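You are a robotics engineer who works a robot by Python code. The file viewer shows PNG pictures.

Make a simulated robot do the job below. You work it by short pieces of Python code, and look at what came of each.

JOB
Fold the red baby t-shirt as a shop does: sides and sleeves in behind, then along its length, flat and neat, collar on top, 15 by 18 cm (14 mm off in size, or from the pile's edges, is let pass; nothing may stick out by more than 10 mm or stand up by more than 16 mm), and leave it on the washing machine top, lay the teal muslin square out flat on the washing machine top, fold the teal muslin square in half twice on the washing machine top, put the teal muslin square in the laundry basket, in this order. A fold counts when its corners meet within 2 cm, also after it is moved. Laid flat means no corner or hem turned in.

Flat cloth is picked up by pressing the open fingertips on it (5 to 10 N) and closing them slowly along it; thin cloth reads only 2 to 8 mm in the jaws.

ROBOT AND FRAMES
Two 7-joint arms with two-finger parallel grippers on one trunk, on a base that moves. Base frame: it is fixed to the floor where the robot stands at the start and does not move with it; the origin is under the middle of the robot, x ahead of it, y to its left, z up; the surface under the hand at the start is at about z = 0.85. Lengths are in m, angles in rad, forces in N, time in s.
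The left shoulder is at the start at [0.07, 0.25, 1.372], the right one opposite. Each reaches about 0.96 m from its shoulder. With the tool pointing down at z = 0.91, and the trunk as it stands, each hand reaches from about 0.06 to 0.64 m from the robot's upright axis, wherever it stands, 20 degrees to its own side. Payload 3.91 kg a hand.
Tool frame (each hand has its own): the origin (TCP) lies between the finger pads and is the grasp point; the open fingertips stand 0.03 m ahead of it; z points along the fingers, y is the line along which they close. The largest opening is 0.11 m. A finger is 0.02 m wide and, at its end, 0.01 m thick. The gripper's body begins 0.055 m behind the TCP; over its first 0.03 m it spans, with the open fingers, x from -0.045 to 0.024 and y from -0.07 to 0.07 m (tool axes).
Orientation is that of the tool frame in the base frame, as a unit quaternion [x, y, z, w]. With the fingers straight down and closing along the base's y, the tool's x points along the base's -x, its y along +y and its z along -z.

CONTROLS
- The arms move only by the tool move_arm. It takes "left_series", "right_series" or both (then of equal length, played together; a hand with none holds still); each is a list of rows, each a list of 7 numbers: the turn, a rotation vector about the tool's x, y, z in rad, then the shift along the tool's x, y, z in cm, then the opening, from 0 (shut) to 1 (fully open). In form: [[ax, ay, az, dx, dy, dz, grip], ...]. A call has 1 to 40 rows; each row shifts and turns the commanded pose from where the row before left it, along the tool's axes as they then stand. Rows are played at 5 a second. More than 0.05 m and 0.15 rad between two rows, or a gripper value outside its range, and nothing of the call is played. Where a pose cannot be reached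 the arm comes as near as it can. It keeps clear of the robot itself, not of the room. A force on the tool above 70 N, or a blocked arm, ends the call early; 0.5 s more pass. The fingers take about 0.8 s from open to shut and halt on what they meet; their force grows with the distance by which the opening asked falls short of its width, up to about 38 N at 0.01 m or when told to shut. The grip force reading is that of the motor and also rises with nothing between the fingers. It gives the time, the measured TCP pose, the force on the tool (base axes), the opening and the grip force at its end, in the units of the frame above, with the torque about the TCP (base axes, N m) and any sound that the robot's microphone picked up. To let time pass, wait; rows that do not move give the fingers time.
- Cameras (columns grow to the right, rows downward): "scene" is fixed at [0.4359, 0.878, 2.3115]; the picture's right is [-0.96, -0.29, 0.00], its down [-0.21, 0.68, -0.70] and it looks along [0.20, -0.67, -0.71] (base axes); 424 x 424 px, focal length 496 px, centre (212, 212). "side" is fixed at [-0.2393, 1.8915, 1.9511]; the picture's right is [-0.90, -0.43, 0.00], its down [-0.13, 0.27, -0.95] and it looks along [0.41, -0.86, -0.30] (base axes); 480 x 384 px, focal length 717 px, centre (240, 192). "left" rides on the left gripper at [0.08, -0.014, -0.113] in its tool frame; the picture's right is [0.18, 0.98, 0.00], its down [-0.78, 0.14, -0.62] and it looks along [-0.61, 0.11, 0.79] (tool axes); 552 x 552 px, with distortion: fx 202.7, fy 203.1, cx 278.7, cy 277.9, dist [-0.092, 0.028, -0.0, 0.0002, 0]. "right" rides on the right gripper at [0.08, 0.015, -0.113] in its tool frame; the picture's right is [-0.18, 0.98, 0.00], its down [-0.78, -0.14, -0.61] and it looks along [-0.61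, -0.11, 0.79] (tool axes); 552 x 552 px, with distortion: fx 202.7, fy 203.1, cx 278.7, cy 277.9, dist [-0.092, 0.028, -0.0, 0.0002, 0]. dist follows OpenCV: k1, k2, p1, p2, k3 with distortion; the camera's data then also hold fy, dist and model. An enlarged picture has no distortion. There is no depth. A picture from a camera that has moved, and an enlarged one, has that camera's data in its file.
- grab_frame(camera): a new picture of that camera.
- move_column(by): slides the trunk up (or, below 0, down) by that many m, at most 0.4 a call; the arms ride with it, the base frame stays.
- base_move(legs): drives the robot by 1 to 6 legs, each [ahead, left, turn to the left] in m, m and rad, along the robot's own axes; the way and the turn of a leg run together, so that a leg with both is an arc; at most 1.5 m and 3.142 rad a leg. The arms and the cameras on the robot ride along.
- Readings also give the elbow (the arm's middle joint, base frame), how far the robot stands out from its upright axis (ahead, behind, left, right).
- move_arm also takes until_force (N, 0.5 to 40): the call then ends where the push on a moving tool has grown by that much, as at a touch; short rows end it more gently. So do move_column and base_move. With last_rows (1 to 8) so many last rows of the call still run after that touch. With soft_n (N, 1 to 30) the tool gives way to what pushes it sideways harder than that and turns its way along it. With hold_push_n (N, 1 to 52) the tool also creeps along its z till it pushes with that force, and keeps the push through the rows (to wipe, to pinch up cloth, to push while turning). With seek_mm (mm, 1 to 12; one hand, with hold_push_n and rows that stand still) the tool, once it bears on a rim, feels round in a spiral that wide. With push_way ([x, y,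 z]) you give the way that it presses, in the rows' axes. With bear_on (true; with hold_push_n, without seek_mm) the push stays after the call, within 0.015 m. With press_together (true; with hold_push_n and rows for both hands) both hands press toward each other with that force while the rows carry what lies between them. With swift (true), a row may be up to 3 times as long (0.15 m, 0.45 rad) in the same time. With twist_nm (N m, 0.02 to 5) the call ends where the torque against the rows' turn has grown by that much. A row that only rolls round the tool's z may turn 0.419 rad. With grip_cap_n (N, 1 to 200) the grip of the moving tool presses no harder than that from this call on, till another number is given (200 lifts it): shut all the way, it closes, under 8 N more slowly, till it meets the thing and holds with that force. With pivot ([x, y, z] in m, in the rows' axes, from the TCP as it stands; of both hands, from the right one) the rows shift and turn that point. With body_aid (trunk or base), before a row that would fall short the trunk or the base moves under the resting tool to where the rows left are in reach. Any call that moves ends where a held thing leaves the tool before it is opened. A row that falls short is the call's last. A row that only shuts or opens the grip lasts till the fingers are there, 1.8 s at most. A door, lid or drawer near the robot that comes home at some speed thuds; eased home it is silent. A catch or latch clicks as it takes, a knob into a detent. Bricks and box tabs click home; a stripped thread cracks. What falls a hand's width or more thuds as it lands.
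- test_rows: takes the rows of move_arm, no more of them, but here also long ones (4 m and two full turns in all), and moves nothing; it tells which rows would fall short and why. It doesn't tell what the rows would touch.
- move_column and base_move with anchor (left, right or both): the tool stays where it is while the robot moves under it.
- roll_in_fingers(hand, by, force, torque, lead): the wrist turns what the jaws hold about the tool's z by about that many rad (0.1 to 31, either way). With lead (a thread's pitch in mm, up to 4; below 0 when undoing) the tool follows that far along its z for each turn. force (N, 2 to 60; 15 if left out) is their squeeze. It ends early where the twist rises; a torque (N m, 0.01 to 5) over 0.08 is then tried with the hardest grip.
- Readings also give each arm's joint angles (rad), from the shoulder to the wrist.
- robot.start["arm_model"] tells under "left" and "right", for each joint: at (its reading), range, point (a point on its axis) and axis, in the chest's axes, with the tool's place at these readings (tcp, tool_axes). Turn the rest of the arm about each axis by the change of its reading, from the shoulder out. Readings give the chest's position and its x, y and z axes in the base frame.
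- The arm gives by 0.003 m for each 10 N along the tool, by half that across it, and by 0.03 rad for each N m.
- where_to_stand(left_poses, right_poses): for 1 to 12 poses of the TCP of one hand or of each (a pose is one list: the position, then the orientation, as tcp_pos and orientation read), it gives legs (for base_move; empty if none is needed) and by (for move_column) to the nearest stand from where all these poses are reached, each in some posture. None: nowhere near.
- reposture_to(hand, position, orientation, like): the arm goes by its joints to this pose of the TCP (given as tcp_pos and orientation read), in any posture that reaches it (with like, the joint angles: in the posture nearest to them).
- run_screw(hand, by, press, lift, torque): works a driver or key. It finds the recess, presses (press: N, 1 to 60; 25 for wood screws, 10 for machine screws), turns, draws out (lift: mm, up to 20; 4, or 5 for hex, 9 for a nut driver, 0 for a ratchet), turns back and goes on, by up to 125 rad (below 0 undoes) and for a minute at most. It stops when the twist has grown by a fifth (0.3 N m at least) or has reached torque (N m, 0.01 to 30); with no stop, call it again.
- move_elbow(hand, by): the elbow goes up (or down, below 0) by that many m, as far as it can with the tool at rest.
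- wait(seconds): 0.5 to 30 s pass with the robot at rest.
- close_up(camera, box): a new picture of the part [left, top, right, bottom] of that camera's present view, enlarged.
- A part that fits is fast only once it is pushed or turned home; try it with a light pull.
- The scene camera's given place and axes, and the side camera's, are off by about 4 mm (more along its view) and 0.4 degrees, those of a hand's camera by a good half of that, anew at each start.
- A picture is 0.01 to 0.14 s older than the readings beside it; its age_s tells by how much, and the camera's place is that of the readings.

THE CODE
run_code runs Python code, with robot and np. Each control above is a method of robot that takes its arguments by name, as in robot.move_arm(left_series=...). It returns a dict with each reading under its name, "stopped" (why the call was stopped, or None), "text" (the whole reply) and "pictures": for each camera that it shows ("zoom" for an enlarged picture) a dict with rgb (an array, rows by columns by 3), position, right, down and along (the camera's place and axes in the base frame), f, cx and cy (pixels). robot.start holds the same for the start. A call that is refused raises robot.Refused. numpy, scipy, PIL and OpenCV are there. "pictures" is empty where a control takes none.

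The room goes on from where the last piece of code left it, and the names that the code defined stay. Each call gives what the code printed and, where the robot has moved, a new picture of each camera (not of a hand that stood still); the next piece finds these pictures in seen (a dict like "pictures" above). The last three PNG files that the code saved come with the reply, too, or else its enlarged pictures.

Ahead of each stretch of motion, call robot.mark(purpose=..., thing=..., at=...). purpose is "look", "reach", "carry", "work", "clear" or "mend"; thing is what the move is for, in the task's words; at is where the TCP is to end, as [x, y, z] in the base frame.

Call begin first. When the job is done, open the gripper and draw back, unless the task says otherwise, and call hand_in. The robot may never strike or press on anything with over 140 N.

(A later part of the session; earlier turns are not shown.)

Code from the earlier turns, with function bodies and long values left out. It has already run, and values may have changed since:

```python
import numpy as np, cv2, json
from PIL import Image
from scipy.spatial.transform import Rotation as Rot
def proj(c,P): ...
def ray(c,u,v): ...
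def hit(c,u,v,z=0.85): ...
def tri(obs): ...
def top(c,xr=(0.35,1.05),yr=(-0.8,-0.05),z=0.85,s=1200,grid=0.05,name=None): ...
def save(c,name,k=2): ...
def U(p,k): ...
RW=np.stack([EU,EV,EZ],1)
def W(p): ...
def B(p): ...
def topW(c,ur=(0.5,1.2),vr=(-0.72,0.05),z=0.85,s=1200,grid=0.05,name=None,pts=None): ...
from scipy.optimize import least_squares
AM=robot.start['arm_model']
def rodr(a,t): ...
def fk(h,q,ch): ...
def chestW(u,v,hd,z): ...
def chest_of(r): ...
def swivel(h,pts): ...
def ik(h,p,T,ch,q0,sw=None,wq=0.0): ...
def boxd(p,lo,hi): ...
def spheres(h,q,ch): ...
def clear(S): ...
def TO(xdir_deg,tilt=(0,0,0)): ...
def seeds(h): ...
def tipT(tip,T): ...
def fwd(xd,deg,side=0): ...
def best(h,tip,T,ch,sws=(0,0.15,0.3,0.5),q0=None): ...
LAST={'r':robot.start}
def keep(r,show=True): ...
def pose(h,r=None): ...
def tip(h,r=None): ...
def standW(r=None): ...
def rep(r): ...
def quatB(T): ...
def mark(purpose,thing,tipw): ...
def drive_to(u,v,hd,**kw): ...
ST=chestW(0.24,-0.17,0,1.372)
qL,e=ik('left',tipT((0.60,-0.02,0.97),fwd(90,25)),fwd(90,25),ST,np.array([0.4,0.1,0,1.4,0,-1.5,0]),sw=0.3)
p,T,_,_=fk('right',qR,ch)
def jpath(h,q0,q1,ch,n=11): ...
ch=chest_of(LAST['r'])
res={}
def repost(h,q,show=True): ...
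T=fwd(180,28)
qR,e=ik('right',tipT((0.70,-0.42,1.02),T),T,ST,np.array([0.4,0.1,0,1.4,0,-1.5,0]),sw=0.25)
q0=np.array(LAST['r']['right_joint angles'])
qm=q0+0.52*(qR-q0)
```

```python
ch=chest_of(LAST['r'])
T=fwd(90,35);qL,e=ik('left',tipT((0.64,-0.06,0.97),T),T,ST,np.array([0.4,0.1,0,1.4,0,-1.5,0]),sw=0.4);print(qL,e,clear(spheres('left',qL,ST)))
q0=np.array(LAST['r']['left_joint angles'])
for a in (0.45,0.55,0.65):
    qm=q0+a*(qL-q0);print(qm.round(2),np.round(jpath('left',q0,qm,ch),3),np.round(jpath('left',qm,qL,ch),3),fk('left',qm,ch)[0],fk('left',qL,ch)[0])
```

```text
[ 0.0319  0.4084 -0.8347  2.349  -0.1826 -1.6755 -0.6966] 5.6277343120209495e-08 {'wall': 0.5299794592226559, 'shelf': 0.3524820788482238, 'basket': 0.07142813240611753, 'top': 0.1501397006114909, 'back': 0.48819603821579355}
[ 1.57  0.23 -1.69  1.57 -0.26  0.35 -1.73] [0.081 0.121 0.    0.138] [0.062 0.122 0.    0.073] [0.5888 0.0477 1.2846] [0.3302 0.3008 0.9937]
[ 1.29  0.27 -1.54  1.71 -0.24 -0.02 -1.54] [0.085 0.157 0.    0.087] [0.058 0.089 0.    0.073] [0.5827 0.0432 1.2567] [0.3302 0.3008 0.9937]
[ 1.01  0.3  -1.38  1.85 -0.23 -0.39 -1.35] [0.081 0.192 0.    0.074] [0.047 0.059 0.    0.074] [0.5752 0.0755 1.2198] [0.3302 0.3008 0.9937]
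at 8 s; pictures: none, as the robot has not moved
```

```python
mark('reach','red baby t-shirt',(0.81,-0.238,0.85))
qm=q0+0.42*(qL-q0)
try:
    repost('left',qm)
    q1=np.array(LAST['r']['left_joint angles']);j=jpath('left',q1,qL,chest_of(LAST['r']));print(j)
    if j[3]>0.04: repost('left',qL)
except robot.Refused as ex: print('refused',ex)
```

```text
t 10.9 stopped None stand [-0.0012  0.071   0.3316  1.3759]
  left tip [0.5984 0.0272 1.2847] z [ 0.16 -0.95 -0.28] x [-0.4  -0.32  0.86] F [ 0.6  0.  -0.7] gap 0.1099 gf 0.0
     q [ 1.64  0.22 -1.73  1.54 -0.29  0.45 -1.77] elb [0.335 0.526 1.4  ] sw 1.72 {}
  right tip [ 0.5207 -0.0157  1.0196] z [ 0.44  0.15 -0.89] x [-0.84 -0.29 -0.46] F [ 0.1 -0.4  0. ] gap 0.1099 gf 0.0
     q [ 0.16  0.76 -0.5   2.37  0.44 -1.66  0.83] elb [ 0.298 -0.373  1.086] sw 0.88 {}
(np.float64(0.06239746141859841), np.float64(0.13258863840325213), np.float64(0.0), 0.07629787120282604)
t 15.2 stopped None stand [-0.0012  0.071   0.3316  1.376 ]
  left tip [0.3483 0.3072 0.9723] z [ 0.54  0.19 -0.82] x [-0.32  0.95  0.  ] F [ 0.  -0.1 -0.2] gap 0.1099 gf 0.2
     q [ 0.04  0.42 -0.84  2.35 -0.18 -1.68 -0.69] elb [-0.035  0.481  1.005] sw 0.41 {}
  right tip [ 0.5204 -0.0149  1.0196] z [ 0.44  0.15 -0.89] x [-0.84 -0.29 -0.46] F [ 0.3 -0.8 -0.5] gap 0.1099 gf 0.1
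     q [ 0.17  0.76 -0.5   2.37  0.44 -1.66  0.83] elb [ 0.298 -0.372  1.086] sw 0.88 {}
at 15 s; pictures: scene, left, side
```

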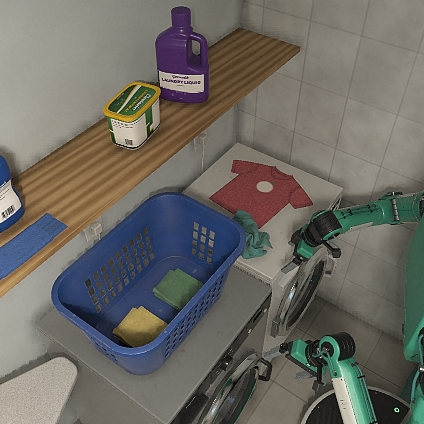

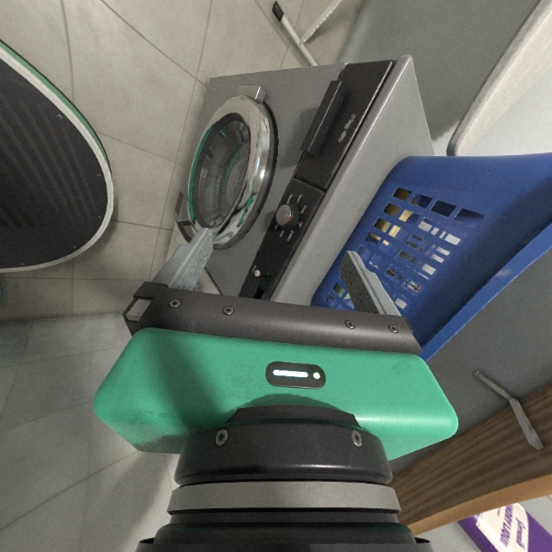

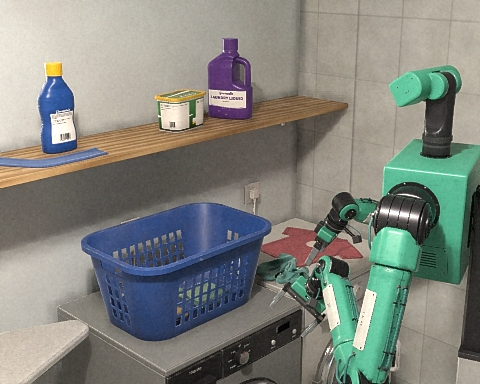

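```python
SZ=robot.close_up(camera='scene',box=[200,145,325,270])['pictures']['zoom']
mark('reach','teal muslin square',(0.76,-0.14,0.86))
keep(robot.move_elbow(hand='right',by=-0.12));print(LAST['r']['text'])
```

```text
t 17.0 stopped None stand [-0.0012  0.071   0.3316  1.3759]
  left tip [0.3483 0.3068 0.9717] z [ 0.54  0.19 -0.82] x [-0.32  0.95  0.  ] F [0.4 0.4 0.1] gap 0.1099 gf 0.1
     q [ 0.04  0.42 -0.84  2.35 -0.18 -1.68 -0.69] elb [-0.035  0.481  1.005] sw 0.41 {}
  right tip [ 0.52   -0.0153  1.0199] z [ 0.44  0.15 -0.89] x [-0.84 -0.28 -0.46] F [ 0.3 -0.6 -0.1] gap 0.1099 gf 0.0
     q [-0.03  0.16 -0.08  2.37  0.1  -1.84  0.18] elb [ 0.176 -0.198  0.981] sw 0.18 {}
t: 17.0
left_tcp_pos: [0.4121, 0.1766, 0.9964]
left_orientation: [0.676, 0.673, 0.212, 0.21]
left_wrist_force: [0.5, 0.2, 0.1]
left_moment: [-0.04, 0.06, -0.02]
left_finger_gap: 0.1099
left_grip_force: 0.1
left_joint angles: [0.042, 0.415, -0.845, 2.349, -0.178, -1.677, -0.688]
left_elbow: [0.1229, 0.4659, 1.0051]
right_tcp_pos: [0.4728, -0.1837, 1.0465]
right_orientation: [0.002, 0.971, 0.0, 0.239]
right_wrist_force: [0.1, -0.7, -0.1]
right_moment: [0.09, 0.0, 0.04]
right_finger_gap: 0.1099
right_grip_force: 0.0
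right_joint angles: [-0.031, 0.159, -0.077, 2.367, 0.101, -1.836, 0.176]
right_elbow: [0.1021, -0.2441, 0.9808]
trunk travel left (down, up): [-0.811, 0.129]
robot x, y, heading: [0.022, 0.0675, -0.0]
stands out: [0.47, 0.29, 0.48, 0.38]
chest position: [0.0272, 0.068, 1.3759]
chest axes: [[1.0, 0.0003, -0.0018], [-0.0003, 1.0, 0.0002], [0.0018, -0.0002, 1.0]]
at 17 s; pictures: scene, side, 025_zoom.png
```

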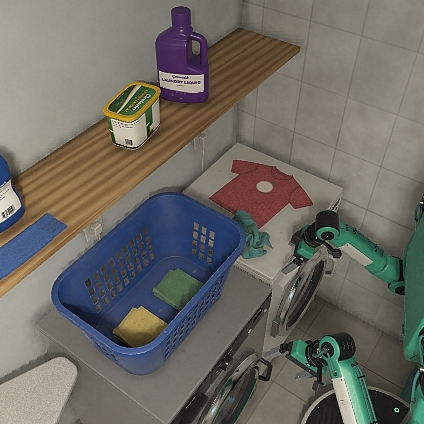

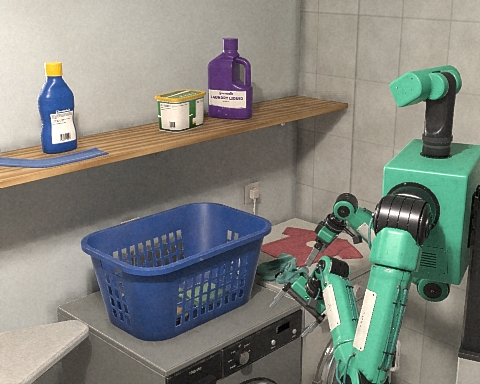

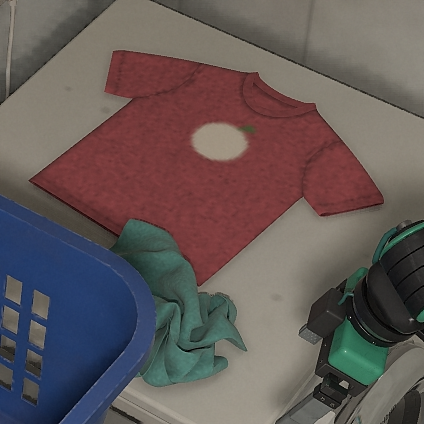

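```python
keep(drive_to(0.235,-0.18,0.0))
```

```text
t 25.1 stopped stopped in leg 1: the robot was blocked (base on something outside, ahead, 0.27 m up); the commanded pose is now the measured one stand [ 0.2249 -0.16    0.0266  1.376 ]
  left tip [ 0.6247 -0.0411  0.9717] z [ 0.57  0.02 -0.82] x [-0.03  1.    0.  ] F [-0.1 -0.6  0.1] gap 0.1099 gf 0.1
     q [ 0.04  0.42 -0.84  2.35 -0.18 -1.68 -0.69] elb [0.31  0.239 1.005] sw 0.41 {'basket': 0.074}
  right tip [ 0.693  -0.399   1.0189] z [ 0.47  0.01 -0.89] x [-0.88 -0.02 -0.47] F [ 0.4 -1.  -0.1] gap 0.1099 gf 0.1
     q [-0.03  0.16 -0.08  2.37  0.1  -1.83  0.18] elb [ 0.31  -0.47   0.981] sw 0.18 {}
at 25 s; pictures: scene, right, left, side
```

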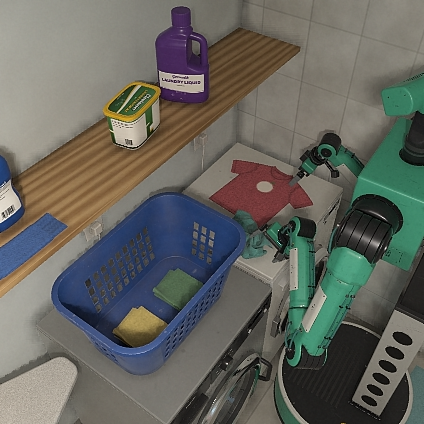

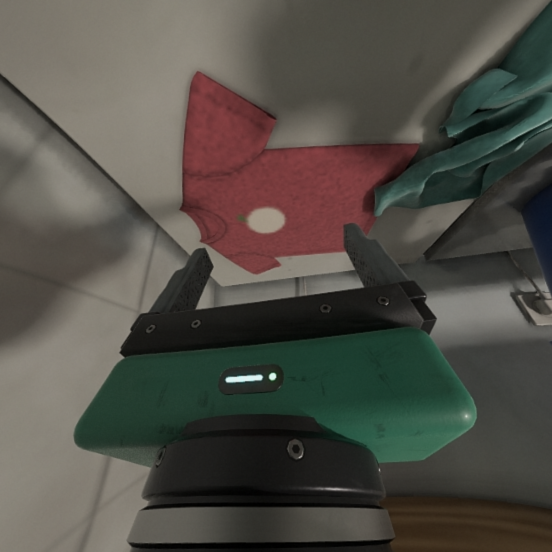

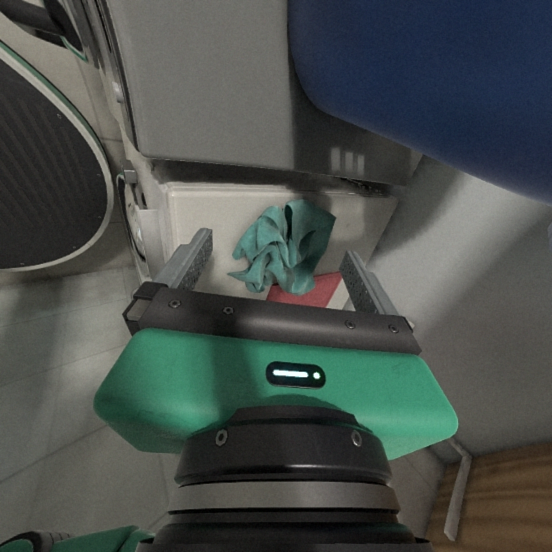

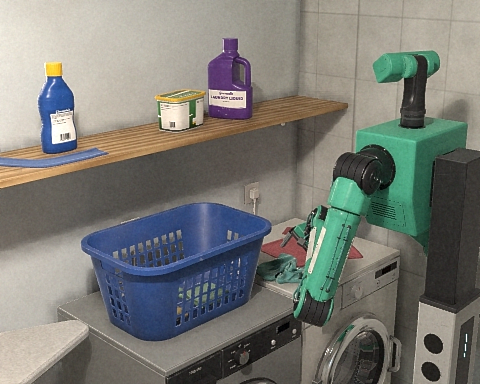

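```python
S2={k:dict(v) for k,v in seen.items()}
def zoom(cam,box): return robot.close_up(camera=cam,box=[int(b) for b in box])['pictures']['zoom']
def fingers(h,r=None):
    r=r or LAST['r'];p,T=pose(h,r);g=r[h+'_finger_gap']/2
    return [[B(p+T@np.array([x,s*y,0.03])) for x,y in ((0.01,g),(-0.01,g),(-0.01,g+0.01),(0.01,g+0.01))] for s in (-1,1)]
def overlay(c,polys,k=2,col=(255,255,0)):
    im=cv2.resize(c['rgb'],None,fx=k,fy=k,interpolation=cv2.INTER_CUBIC)
    for P in polys:
        uv=(proj(c,np.array(P))+0.5)*k-0.5
        cv2.polylines(im,[np.round(uv*8).astype(np.int32)],True,col,1,cv2.LINE_AA,3)
    return im
zr=zoom('right',[170,150,390,370]);zl=zoom('left',[170,150,390,370])
Image.fromarray(np.hstack([overlay(zr,fingers('right'),1.5),overlay(zl,fingers('left'),1.5)])).save('a.png')
zr2=zoom('right',[150,40,450,340])
topW(zr2,name='b.png');topW(SZ,name='c.png');
```

```text
at 25 s; pictures: a.png, b.png, c.png
```

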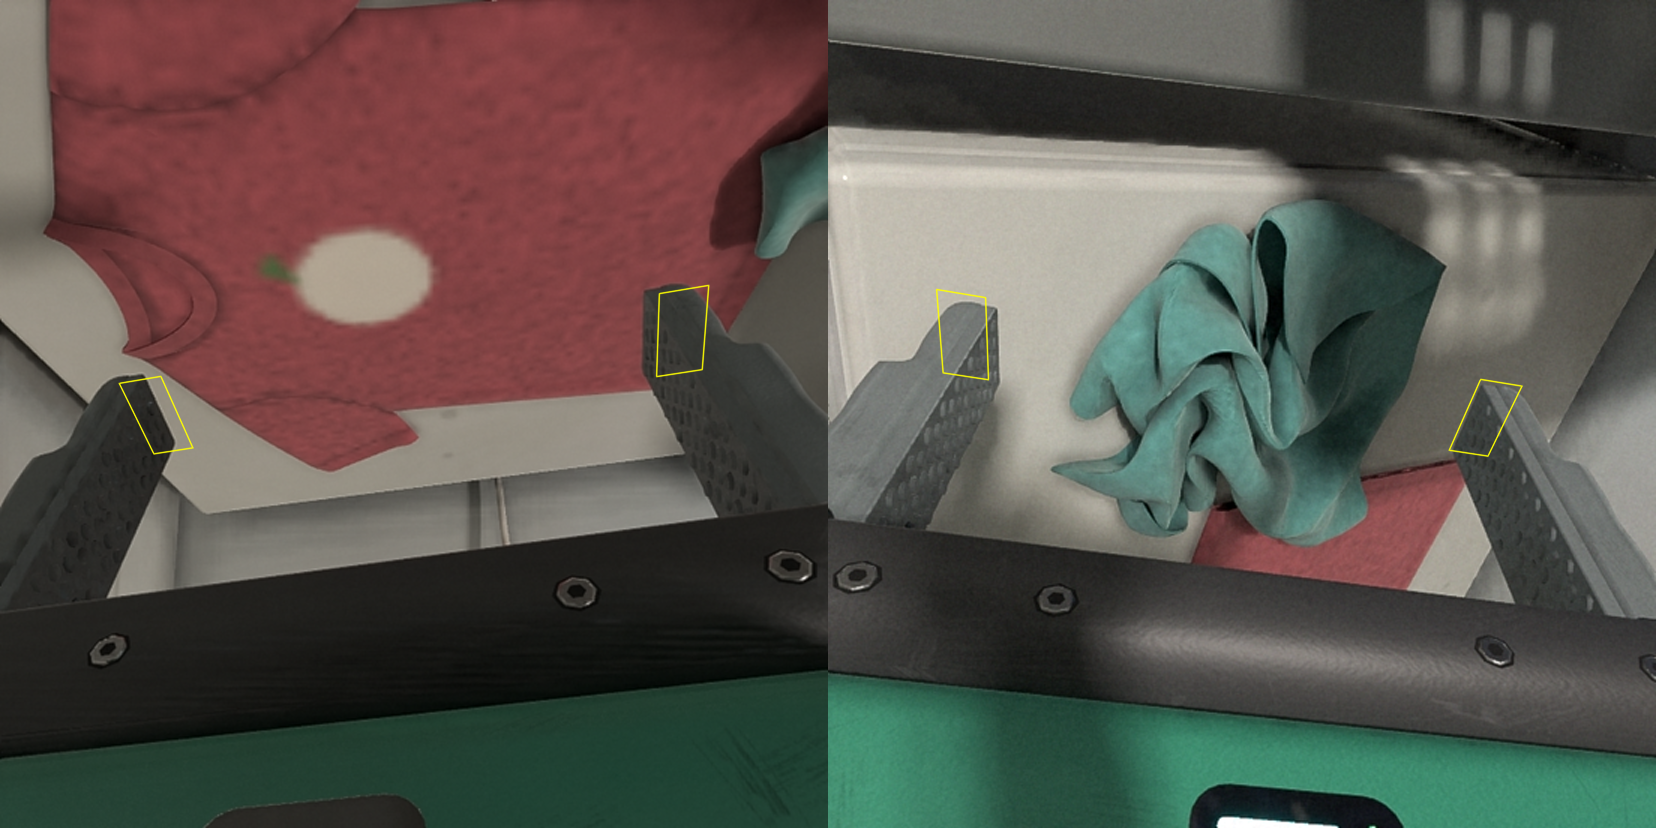

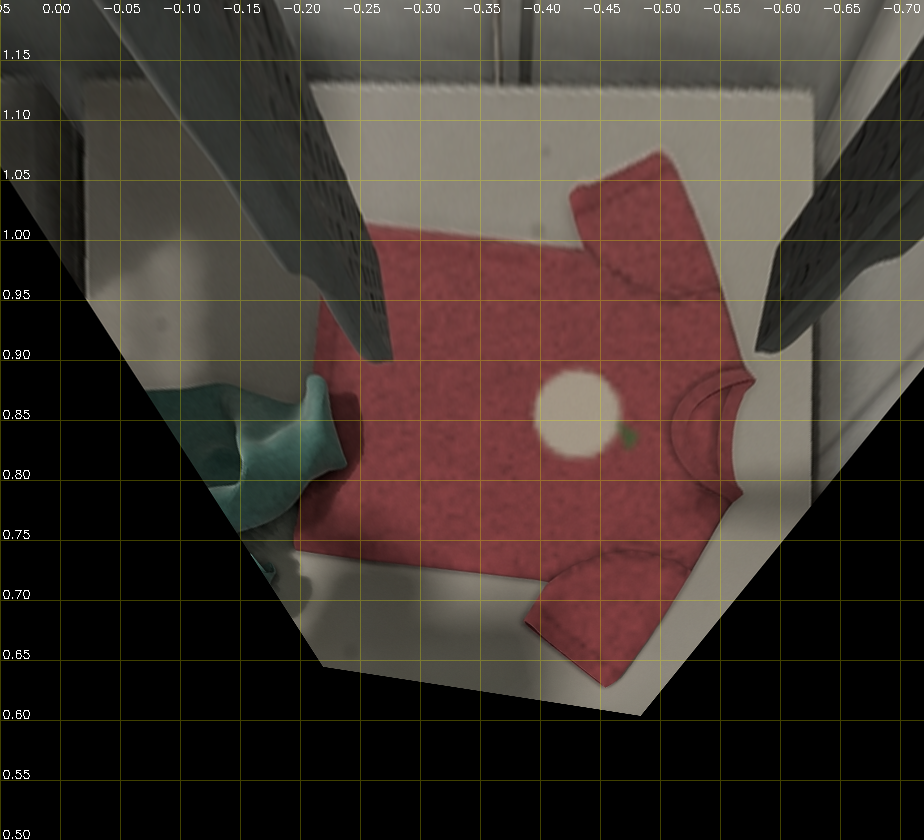

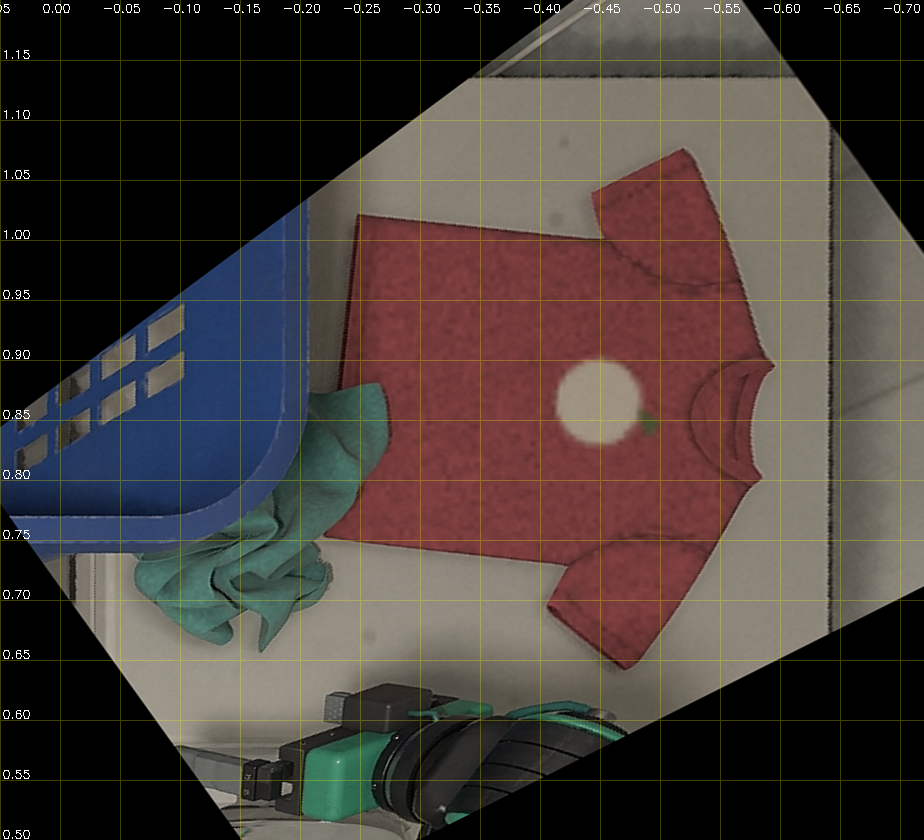

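```python
CAL={}
def fitcam(h,c,obs):
    p,T=pose(h);F=fingers(h);P=np.array([F[0][0],F[0][1],F[1][0],F[1][1]]);TB=RW@T
    def f(x):
        c2=dict(c);c2['position']=c['position']+TB@x
        return np.r_[(proj(c2,P)-obs).ravel()/2.0,x/0.003]
    s=least_squares(f,np.zeros(3));print(h,s.x,s.fun.round(1));CAL[h]=s.x
fitcam('right',zr,np.array([U(p,1.5) for p in [(143,376),(174,443),(644,291),(643,370)]]))
fitcam('left',zl,np.array([U((p[0]-828,p[1]),1.5) for p in [(997,309),(999,383),(1486,386),(1459,456)]]))
NOM={}
for h in ('left','right'):
    p,T=pose(h);TB=RW@T;c=S2[h];NOM[h]=TB.T@np.stack([c['right'],c['down'],c['along']],1)
def fix(c,h):
    TB=np.stack([c['right'],c['down'],c['along']],1)@NOM[h].T
    c2=dict(c);c2['position']=c['position']+TB@CAL[h];return c2
def Z(cam,box):
    c=zoom(cam,box);return fix(c,cam) if cam in CAL else c
def pic(cam):
    c=robot.grab_frame(camera=cam)['pictures'][cam];return fix(c,cam) if cam in CAL else c
topW(fix(zr2,'right'),z=0.852,name='a.png');topW(fix(zl,'left'),z=0.88,ur=(0.55,1.0),vr=(-0.35,0.05),s=2000,name='b.png');
for n,(pl,ps) in dict(tipC1=((1051-828,469),(247,351))).items():
    p,e=tri([(fix(zl,'left'),*U(pl,1.5)),(SZ,*ps)]);print(n,W(p),e)
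print(W(hit(fix(zl,'left'),*U((1051-828,469),1.5))),W(hit(SZ,247,351)))
```

```text
right [-0.0018  0.0033  0.0007] [-0.1 -1.   0.7  0.7 -0.  -0.6 -0.2  1.  -0.6  1.1  0.2]
left [ 0.0014 -0.0024  0.    ] [ 0.  -1.2  0.   1.2  0.6  0.  -0.9 -0.   0.5 -0.8  0. ]
tipC1 [ 0.7182 -0.2997  0.6784] [0.0006502922554843312, 0.0006502922554842046]
[ 0.6366 -0.1551  0.85  ] [ 0.6558 -0.1667  0.85  ]
at 25 s; pictures: a.png, b.png
```

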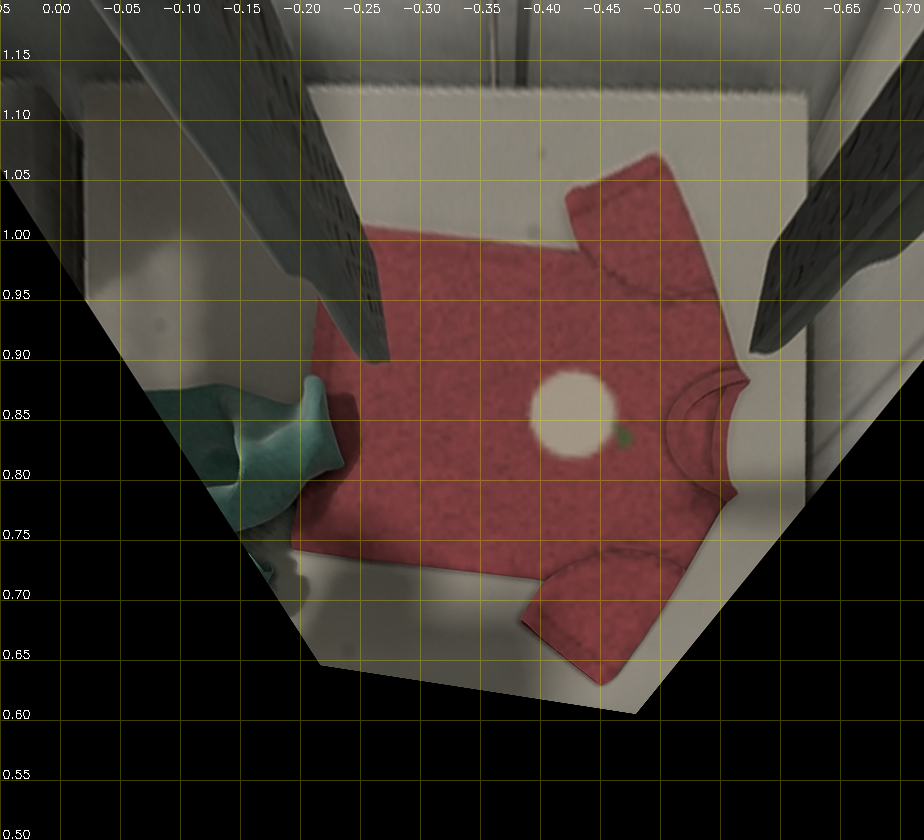

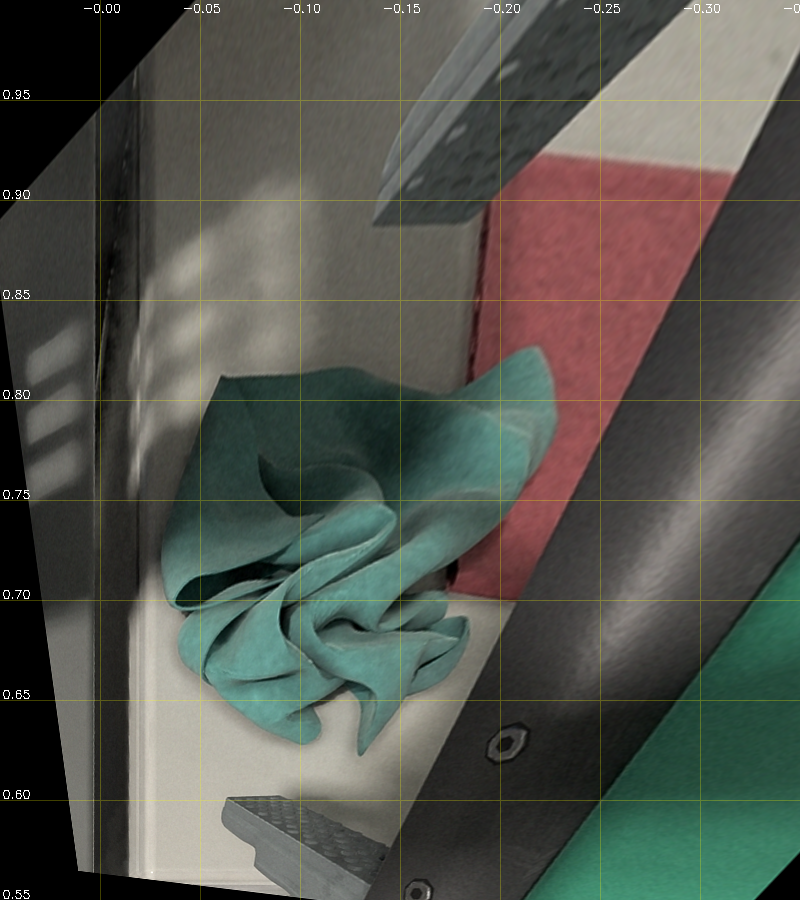

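```python
from scipy.interpolate import PchipInterpolator, CubicSpline
from scipy.spatial.transform import RotationSpline, Slerp
OFF=np.array([-0.014,0.02,0])
_clear0=clear
def clear(S):
    S=S.copy();S[:,:3]-=OFF;return _clear0(S)
GRIP={'left':1.0,'right':1.0}
def sample(h,wps,s):
    # wps: list of (tip,T,gap); s in [0,1] array; knots shared evenly or by 'ks'
    pass
def build(paths,step=0.03,rstep=0.11,n=None,hold=0,ease=0.5):
    # paths: {hand:[(tip,T,gap),...]} same number of waypoints for both hands
    K=len(next(iter(paths.values())));full={}
    for h,w in paths.items():
        p,T=pose(h);L=[(tip(h),T,GRIP[h]*0.11)]
        for a in w: L.append((L[-1][0] if a[0] is None else np.array(a[0],float),L[-1][1] if a[1] is None else a[1],L[-1][2] if a[2] is None else a[2]))
        full[h]=L
    seg=np.zeros(K)
    for h,L in full.items():
        for i in range(K):
            seg[i]=max(seg[i],np.linalg.norm(L[i+1][0]-L[i][0])/step,Rot.from_matrix(L[i][1].T@L[i+1][1]).magnitude()/rstep,abs(L[i+1][2]-L[i][2])/0.03,0.3)
    kn=np.r_[0,np.cumsum(seg)];N=n or int(np.ceil(kn[-1]*(1+ease*0.4)))
    x=np.arange(1,N+1)/N;s=kn[-1]*((1-ease)*x+ease*(3*x**2-2*x**3))
    out={}
    for h,L in full.items():
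        P=PchipInterpolator(kn,np.array([l[0] for l in L]))(s);G=np.interp(s,kn,[l[2] for l in L])
        Ts=Slerp(kn,Rot.from_matrix(np.array([l[1] for l in L])))(np.clip(s,0,kn[-1])).as_matrix()
        out[h]=[(tipT(P[i],Ts[i]),Ts[i],G[i]) for i in range(N)];out[h]+=[out[h][-1]]*hold
    return out
def torows(h,seq):
    p,T=pose(h);R=[]
    for p2,T2,g in seq:
        R.append([*map(float,Rot.from_matrix(T.T@T2).as_rotvec()),*map(float,100*T.T@(p2-p)),float(np.clip(g/0.11,0,1))]);p,T=p2,T2
    return R
def check(out,ch=None,verbose=True):
    ch=ch or chest_of(LAST['r']);ok=True
    for h,seq in out.items():
        q=np.array(LAST['r'][h+'_joint angles']);worst={};em=0;rg=np.array(AM[h]['range']);mg=np.ones(7)*9
        for p,T,g in seq:
            q,e=ik(h,p,T,ch,q,wq=0.002);em=max(em,e);mg=np.minimum(mg,np.minimum(q-rg[:,0],rg[:,1]-q))
            for k,v in clear(spheres(h,q,ch)).items(): worst[k]=min(worst.get(k,9),v)
        if verbose: print(' chk',h,len(seq),'err %.4f'%em,'marg',mg.round(2),'end sw %.2f'%swivel(h,fk(h,q,ch)[2]),{k:round(v,3) for k,v in worst.items() if v<0.07})
        if em>0.004 or min(worst.values())<0.01: ok=False
    return ok
def play(out,show=True,**kw):
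    args={h+'_series':torows(h,s) for h,s in out.items()}
    r=robot.move_arm(**args,**kw)
    for h,s in out.items(): GRIP[h]=float(np.clip(s[-1][2]/0.11,0,1))
    return keep(r,show)
def test(out):
    r=robot.test_rows(**{h+'_series':torows(h,s) for h,s in out.items()});print(r['text'])
mark('reach','teal muslin square',(0.72,-0.115,0.865))
o=build({'right':[((0.72,-0.20,0.99),fwd(115,12),0.095),((0.72,-0.118,0.945),fwd(100,0),0.085)],
         'left':[((0.605,0.03,0.945),fwd(90,35),0.05),((0.60,0.05,0.93),fwd(90,35),0.04)]})
if check(o):
    test(o);play(o)
```

```text
chk right 17 err 0.0030 marg [1.14 0.01 2.2  0.17 2.4  0.01 1.24] end sw -0.29 {'basket': 0.037}
 chk left 17 err 0.0000 marg [1.01 0.82 1.73 0.13 2.69 0.34 2.31] end sw 0.75 {'basket': 0.044}
right hand would fall short: row 10, 11, 12, 13, 14, 15, 16, 17 (row 10: the arm would meet the robot's body; short by 0.019 m and 0.105 rad; another posture of the arm reaches the last pose; with body_aid the robot looks for a place from which the rows are in reach)
t 28.6 stopped None stand [ 0.2248 -0.1598  0.0266  1.3759]
  left tip [0.6078 0.0167 0.9534] z [ 0.57  0.   -0.82] x [-0.01  1.   -0.  ] F [-0.2 -0.4  0.1] gap 0.0629 gf 0.0
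     q [-0.06  0.6  -0.76  2.4  -0.1  -1.52 -0.66] elb [0.271 0.305 1.038] sw 0.59 {'basket': 0.053}
  right tip [ 0.7178 -0.2691  1.0037] z [ 0.29 -0.04 -0.96] x [-0.67  0.71 -0.23] F [-0.3 -0.4 -0.3] gap 0.0989 gf 0.0
     q [ 0.13 -0.17 -0.29  2.12 -0.28 -2.    0.96] elb [ 0.367 -0.333  0.989] sw -0.14 {}
at 29 s; pictures: scene, right, left, side
```

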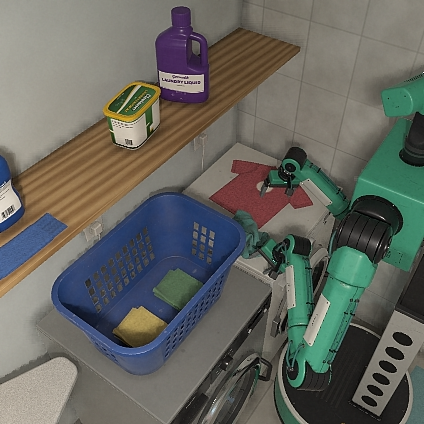

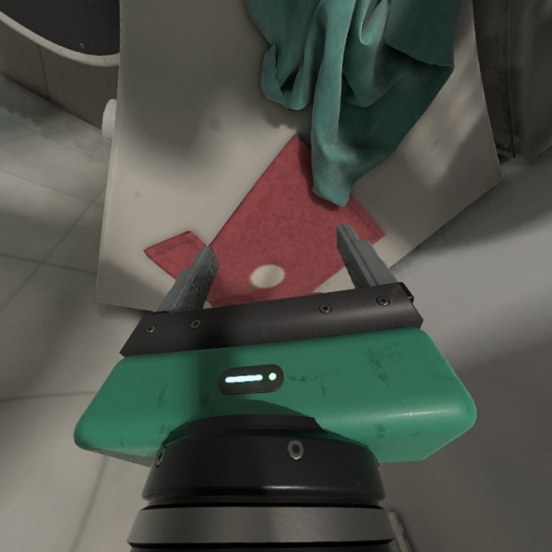

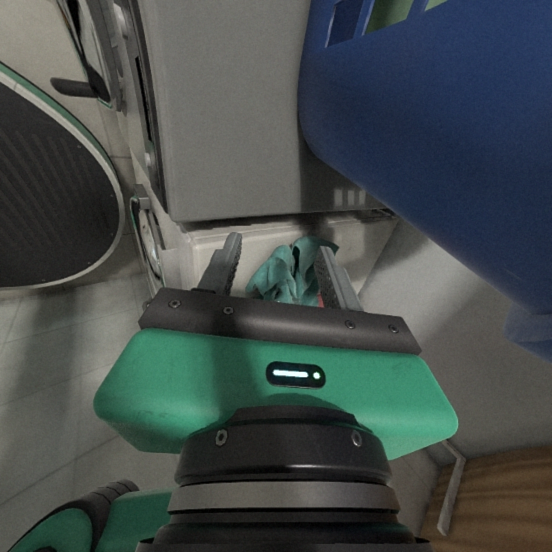

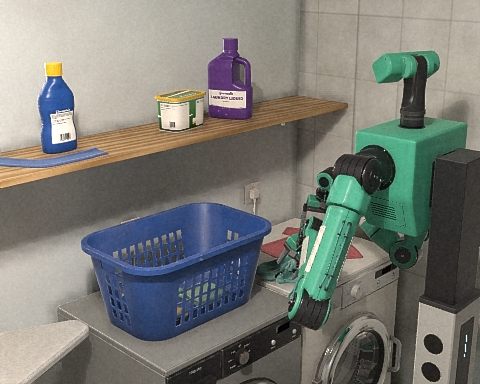

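```python
GRIP['left']=LAST['r']['left_finger_gap']/0.11;GRIP['right']=LAST['r']['right_finger_gap']/0.11
def test(out,verbose=True):
    r=robot.test_rows(**{h+'_series':torows(h,s) for h,s in out.items()})
    ok='short' not in r['text']
    if verbose or not ok: print('  test:',r['text'])
    return ok
def run(paths,force=False,**kw):
    bk={k:kw.pop(k) for k in ('step','rstep','n','hold','ease') if k in kw}
    o=build(paths,**bk);a=check(o);b=test(o,False)
    if (a or force) and b: return play(o,**kw)
    print('NOT PLAYED');return None
for side,f in ((20,10),(30,10),(25,20)):
    T=fwd(100,f,side)
    o=build({'right':[((0.715,-0.16,0.95),T,0.085),((0.72,-0.118,0.865),T,0.085)]});print(side,f);check(o);test(o)
```

```text
20 10
 chk right 13 err 0.0000 marg [1.17 0.01 2.3  0.42 2.58 0.01 1.43] end sw -0.47 {'top': 0.064}
  test: right hand would fall short: row 1, 2, 3 (row 1: the arm would meet the robot's body; short by 0.007 m and 0.052 rad; another posture of the arm reaches the last pose; with body_aid the robot looks for a place from which the rows are in reach)
30 10
 chk right 14 err 0.0000 marg [1.16 0.01 2.31 0.41 2.59 0.01 1.5 ] end sw -0.49 {'top': 0.053}
  test: right hand would fall short: row 1, 2, 3, 4 (row 1: the arm would meet the robot's body; short by 0.005 m and 0.052 rad; another posture of the arm reaches the last pose; with body_aid the robot looks for a place from which the rows are in reach)
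25 20
 chk right 13 err 0.0000 marg [1.06 0.01 2.3  0.41 2.6  0.02 1.51] end sw -0.51 {'top': 0.048}
  test: every row is in reach
at 29 s; pictures: scene, side
```

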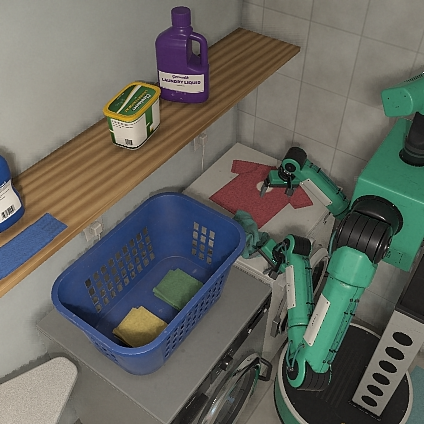

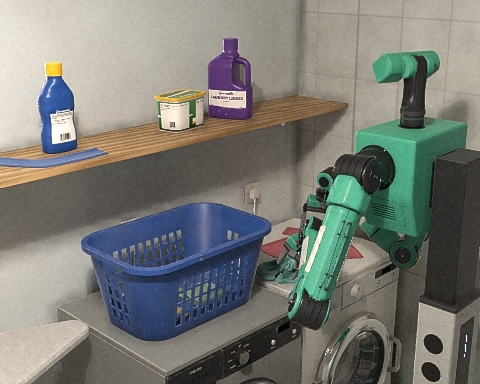

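```python
T1=fwd(105,20,20);T2=fwd(95,4,20)
wp=[((0.735,-0.205,0.965),T1,0.09),((0.722,-0.14,0.925),T2,0.085)]
o=build({'right':wp+[((0.72,-0.118,0.862),T2,0.085),((0.73,-0.118,0.89),T2,0.02),((0.99,-0.12,0.885),fwd(95,25,15),0.02)]});check(o)
if test(o): run({'right':wp})
```

```text
chk right 28 err 0.0000 marg [1.18 0.01 2.31 0.41 2.61 0.02 1.28] end sw -0.22 {}
  test: every row is in reach
 chk right 12 err 0.0000 marg [1.19 0.01 2.31 0.41 2.61 0.02 1.33] end sw -0.42 {}
t 31.6 stopped None stand [ 0.2248 -0.1598  0.0266  1.3757]
  left tip [0.607  0.0167 0.9538] z [ 0.57  0.   -0.82] x [-0.01  1.   -0.  ] F [0.  0.5 0.4] gap 0.0629 gf 0.0
     q [-0.07  0.6  -0.76  2.4  -0.1  -1.52 -0.66] elb [0.271 0.305 1.038] sw 0.58 {'basket': 0.054}
  right tip [ 0.7217 -0.1391  0.9262] z [ 0.07  0.35 -0.94] x [-0.09  0.94  0.34] F [0.6 0.6 0.9] gap 0.0861 gf 0.1
     q [ 0.17 -0.16 -0.34  1.81  0.22 -1.81  1.95] elb [ 0.383 -0.336  0.991] sw -0.10 {}
at 32 s; pictures: scene, right, side
```

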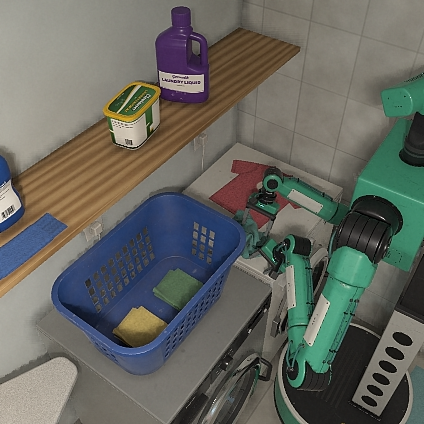

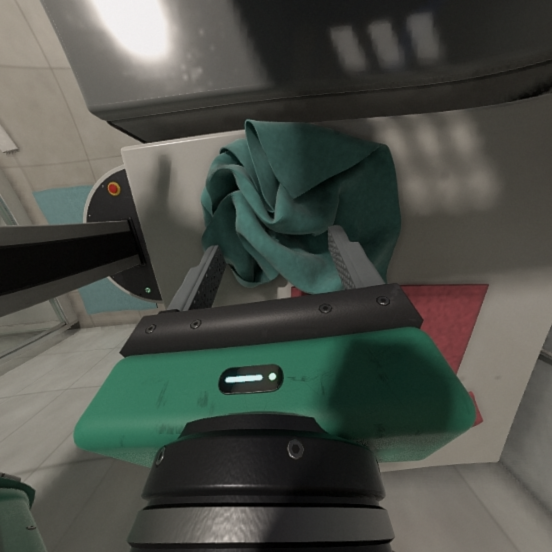

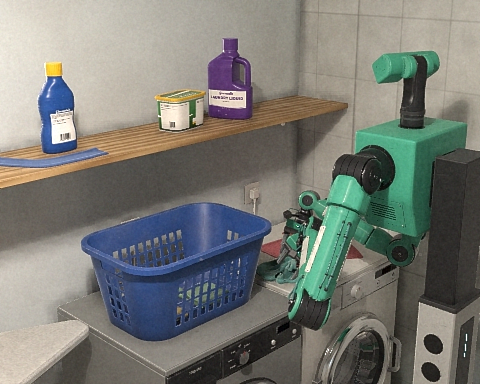

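```python
ZM0=Z('right',[180,100,420,340])
run({'right':[((0.728,-0.114,0.863),T2,0.085)]},step=0.02,until_force=8)
p,T=pose('right');t=tip('right')
play({'right':[(p,T,g) for g in (0.065,0.045,0.025,0.01,0,0,0)]})
```

```text
chk right 5 err 0.0000 marg [1.31 0.23 2.2  0.74 2.65 0.23 1.06] end sw -0.11 {'top': 0.069}
t 35.1 stopped stopped in row 5 (right hand): the force on the tool changed by as much as was asked; the commanded pose now lies on the row's line, as far along as the tool got stand [ 0.2248 -0.1598  0.0266  1.3757]
  left tip [0.6072 0.0167 0.9538] z [ 0.57  0.   -0.82] x [-0.01  1.   -0.  ] F [-0.   0.1  0.1] gap 0.0629 gf 0.1
     q [-0.06  0.6  -0.76  2.4  -0.1  -1.52 -0.66] elb [0.271 0.305 1.038] sw 0.59 {'basket': 0.054}
  right tip [ 0.728  -0.1153  0.8673] z [ 0.06  0.34 -0.94] x [-0.1   0.94  0.34] F [0.9 0.3 3.5] gap 0.085 gf 0.1
     q [ 0.16 -0.18 -0.36  1.64  0.19 -1.65  1.92] elb [ 0.378 -0.329  0.991] sw -0.13 {'top': 0.075}
t 38.7 stopped None stand [ 0.2248 -0.1598  0.0266  1.3757]
  left tip [0.607  0.0168 0.9538] z [ 0.57  0.   -0.82] x [-0.01  1.   -0.  ] F [-0.1  0.1  0.3] gap 0.0629 gf 0.1
     q [-0.07  0.6  -0.76  2.4  -0.1  -1.52 -0.66] elb [0.271 0.305 1.038] sw 0.59 {'basket': 0.054}
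  right tip [ 0.7279 -0.1156  0.8669] z [ 0.07  0.34 -0.94] x [-0.1   0.94  0.34] F [0.4 0.6 3.2] gap 0.0055 gf 38.0
     q [ 0.15 -0.18 -0.36  1.65  0.19 -1.65  1.92] elb [ 0.377 -0.329  0.991] sw -0.13 {'top': 0.074}
at 39 s; pictures: scene, right, side, 044_zoom.png
```

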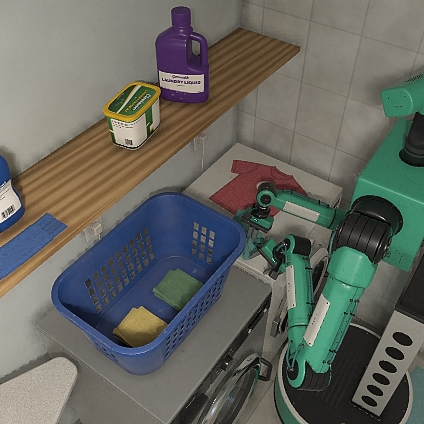

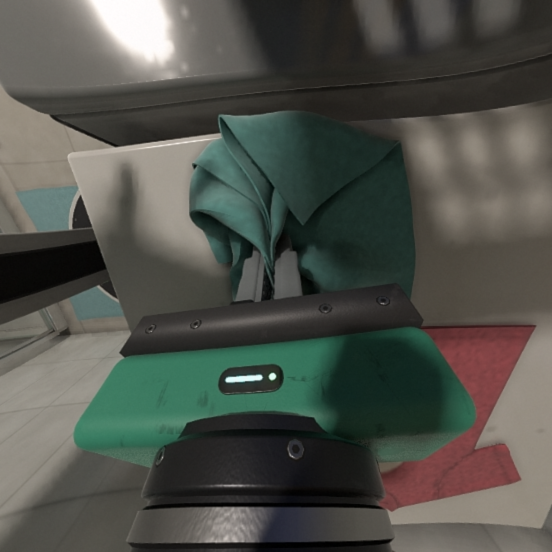

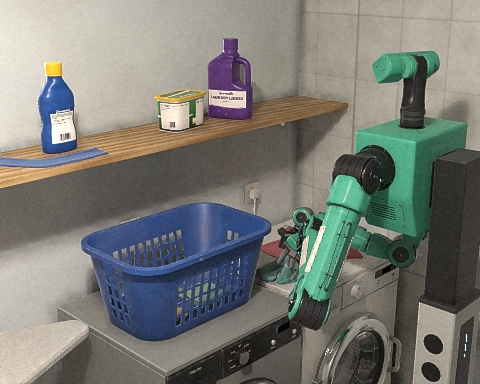

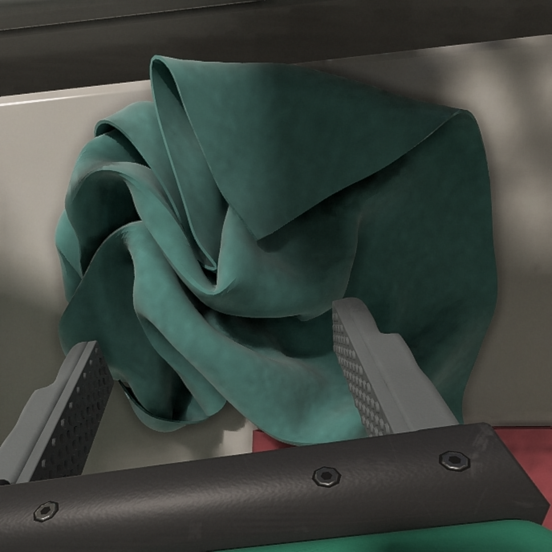

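```python
mark('carry','teal muslin square',(0.995,-0.12,0.885))
T3=fwd(95,25,15)
run({'right':[((0.74,-0.11,0.92),fwd(95,10,20),0),((0.90,-0.11,0.925),fwd(95,22,17),0),((0.995,-0.12,0.895),T3,0)]},step=0.025)
```

```text
chk right 16 err 0.0000 marg [1.31 0.2  2.18 0.77 2.68 0.32 1.06] end sw 0.04 {}
t 42.4 stopped None stand [ 0.2248 -0.1598  0.0266  1.3758]
  left tip [0.6072 0.0168 0.9538] z [ 0.57  0.   -0.82] x [-0.01  1.   -0.  ] F [0.1 0.  0.4] gap 0.0629 gf 0.0
     q [-0.07  0.6  -0.76  2.4  -0.11 -1.52 -0.66] elb [0.27  0.306 1.038] sw 0.58 {'basket': 0.054}
  right tip [ 0.9952 -0.1212  0.8946] z [ 0.42  0.24 -0.88] x [-0.13  0.97  0.21] F [ 0.4 -0.4  0.5] gap 0.0052 gf 38.0
     q [ 0.68 -0.18 -0.35  0.95  0.15 -1.14  1.89] elb [ 0.56  -0.324  1.083] sw 0.10 {}
at 42 s; pictures: scene, right, side
```

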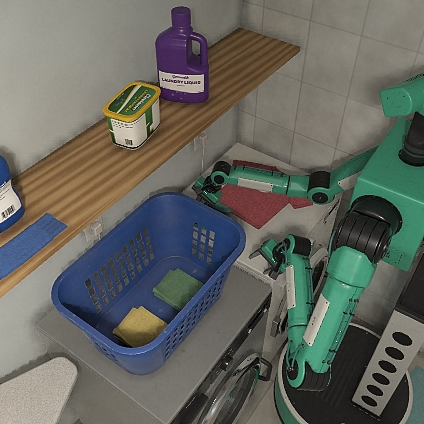

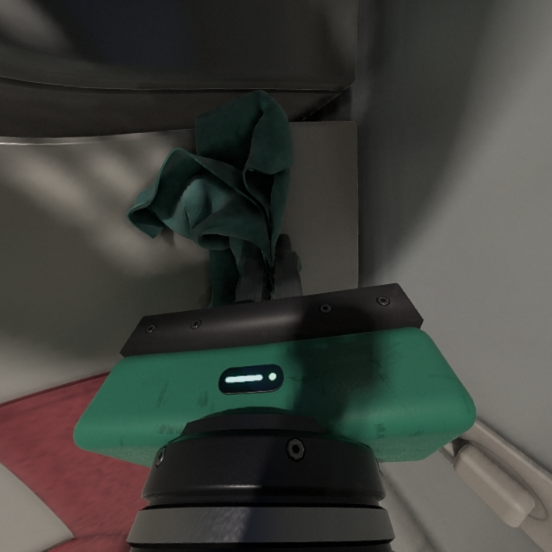

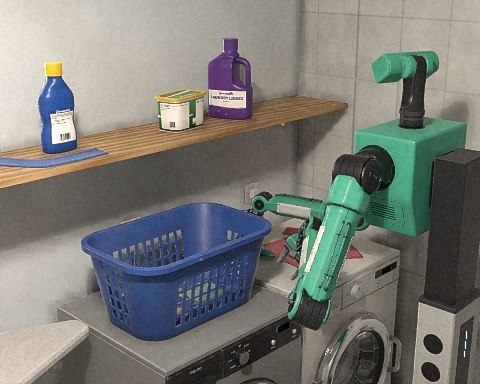

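```python
def bright(fn,g=0.6):
    a=np.array(Image.open(fn)).astype(float)/255;Image.fromarray((a**g*255).astype(np.uint8)).save(fn)
c=pic('right');topW(c,ur=(0.75,1.2),vr=(-0.4,0.08),z=0.865,s=1500,name='a.png');bright('a.png')
c=pic('left');topW(c,ur=(0.55,1.2),vr=(-0.4,0.08),z=0.86,s=1200,name='b.png');bright('b.png')
c=zoom('scene',[170,145,295,270]);save(c,'c.png',2)
```

```text
at 43 s; pictures: a.png, b.png, c.png
```

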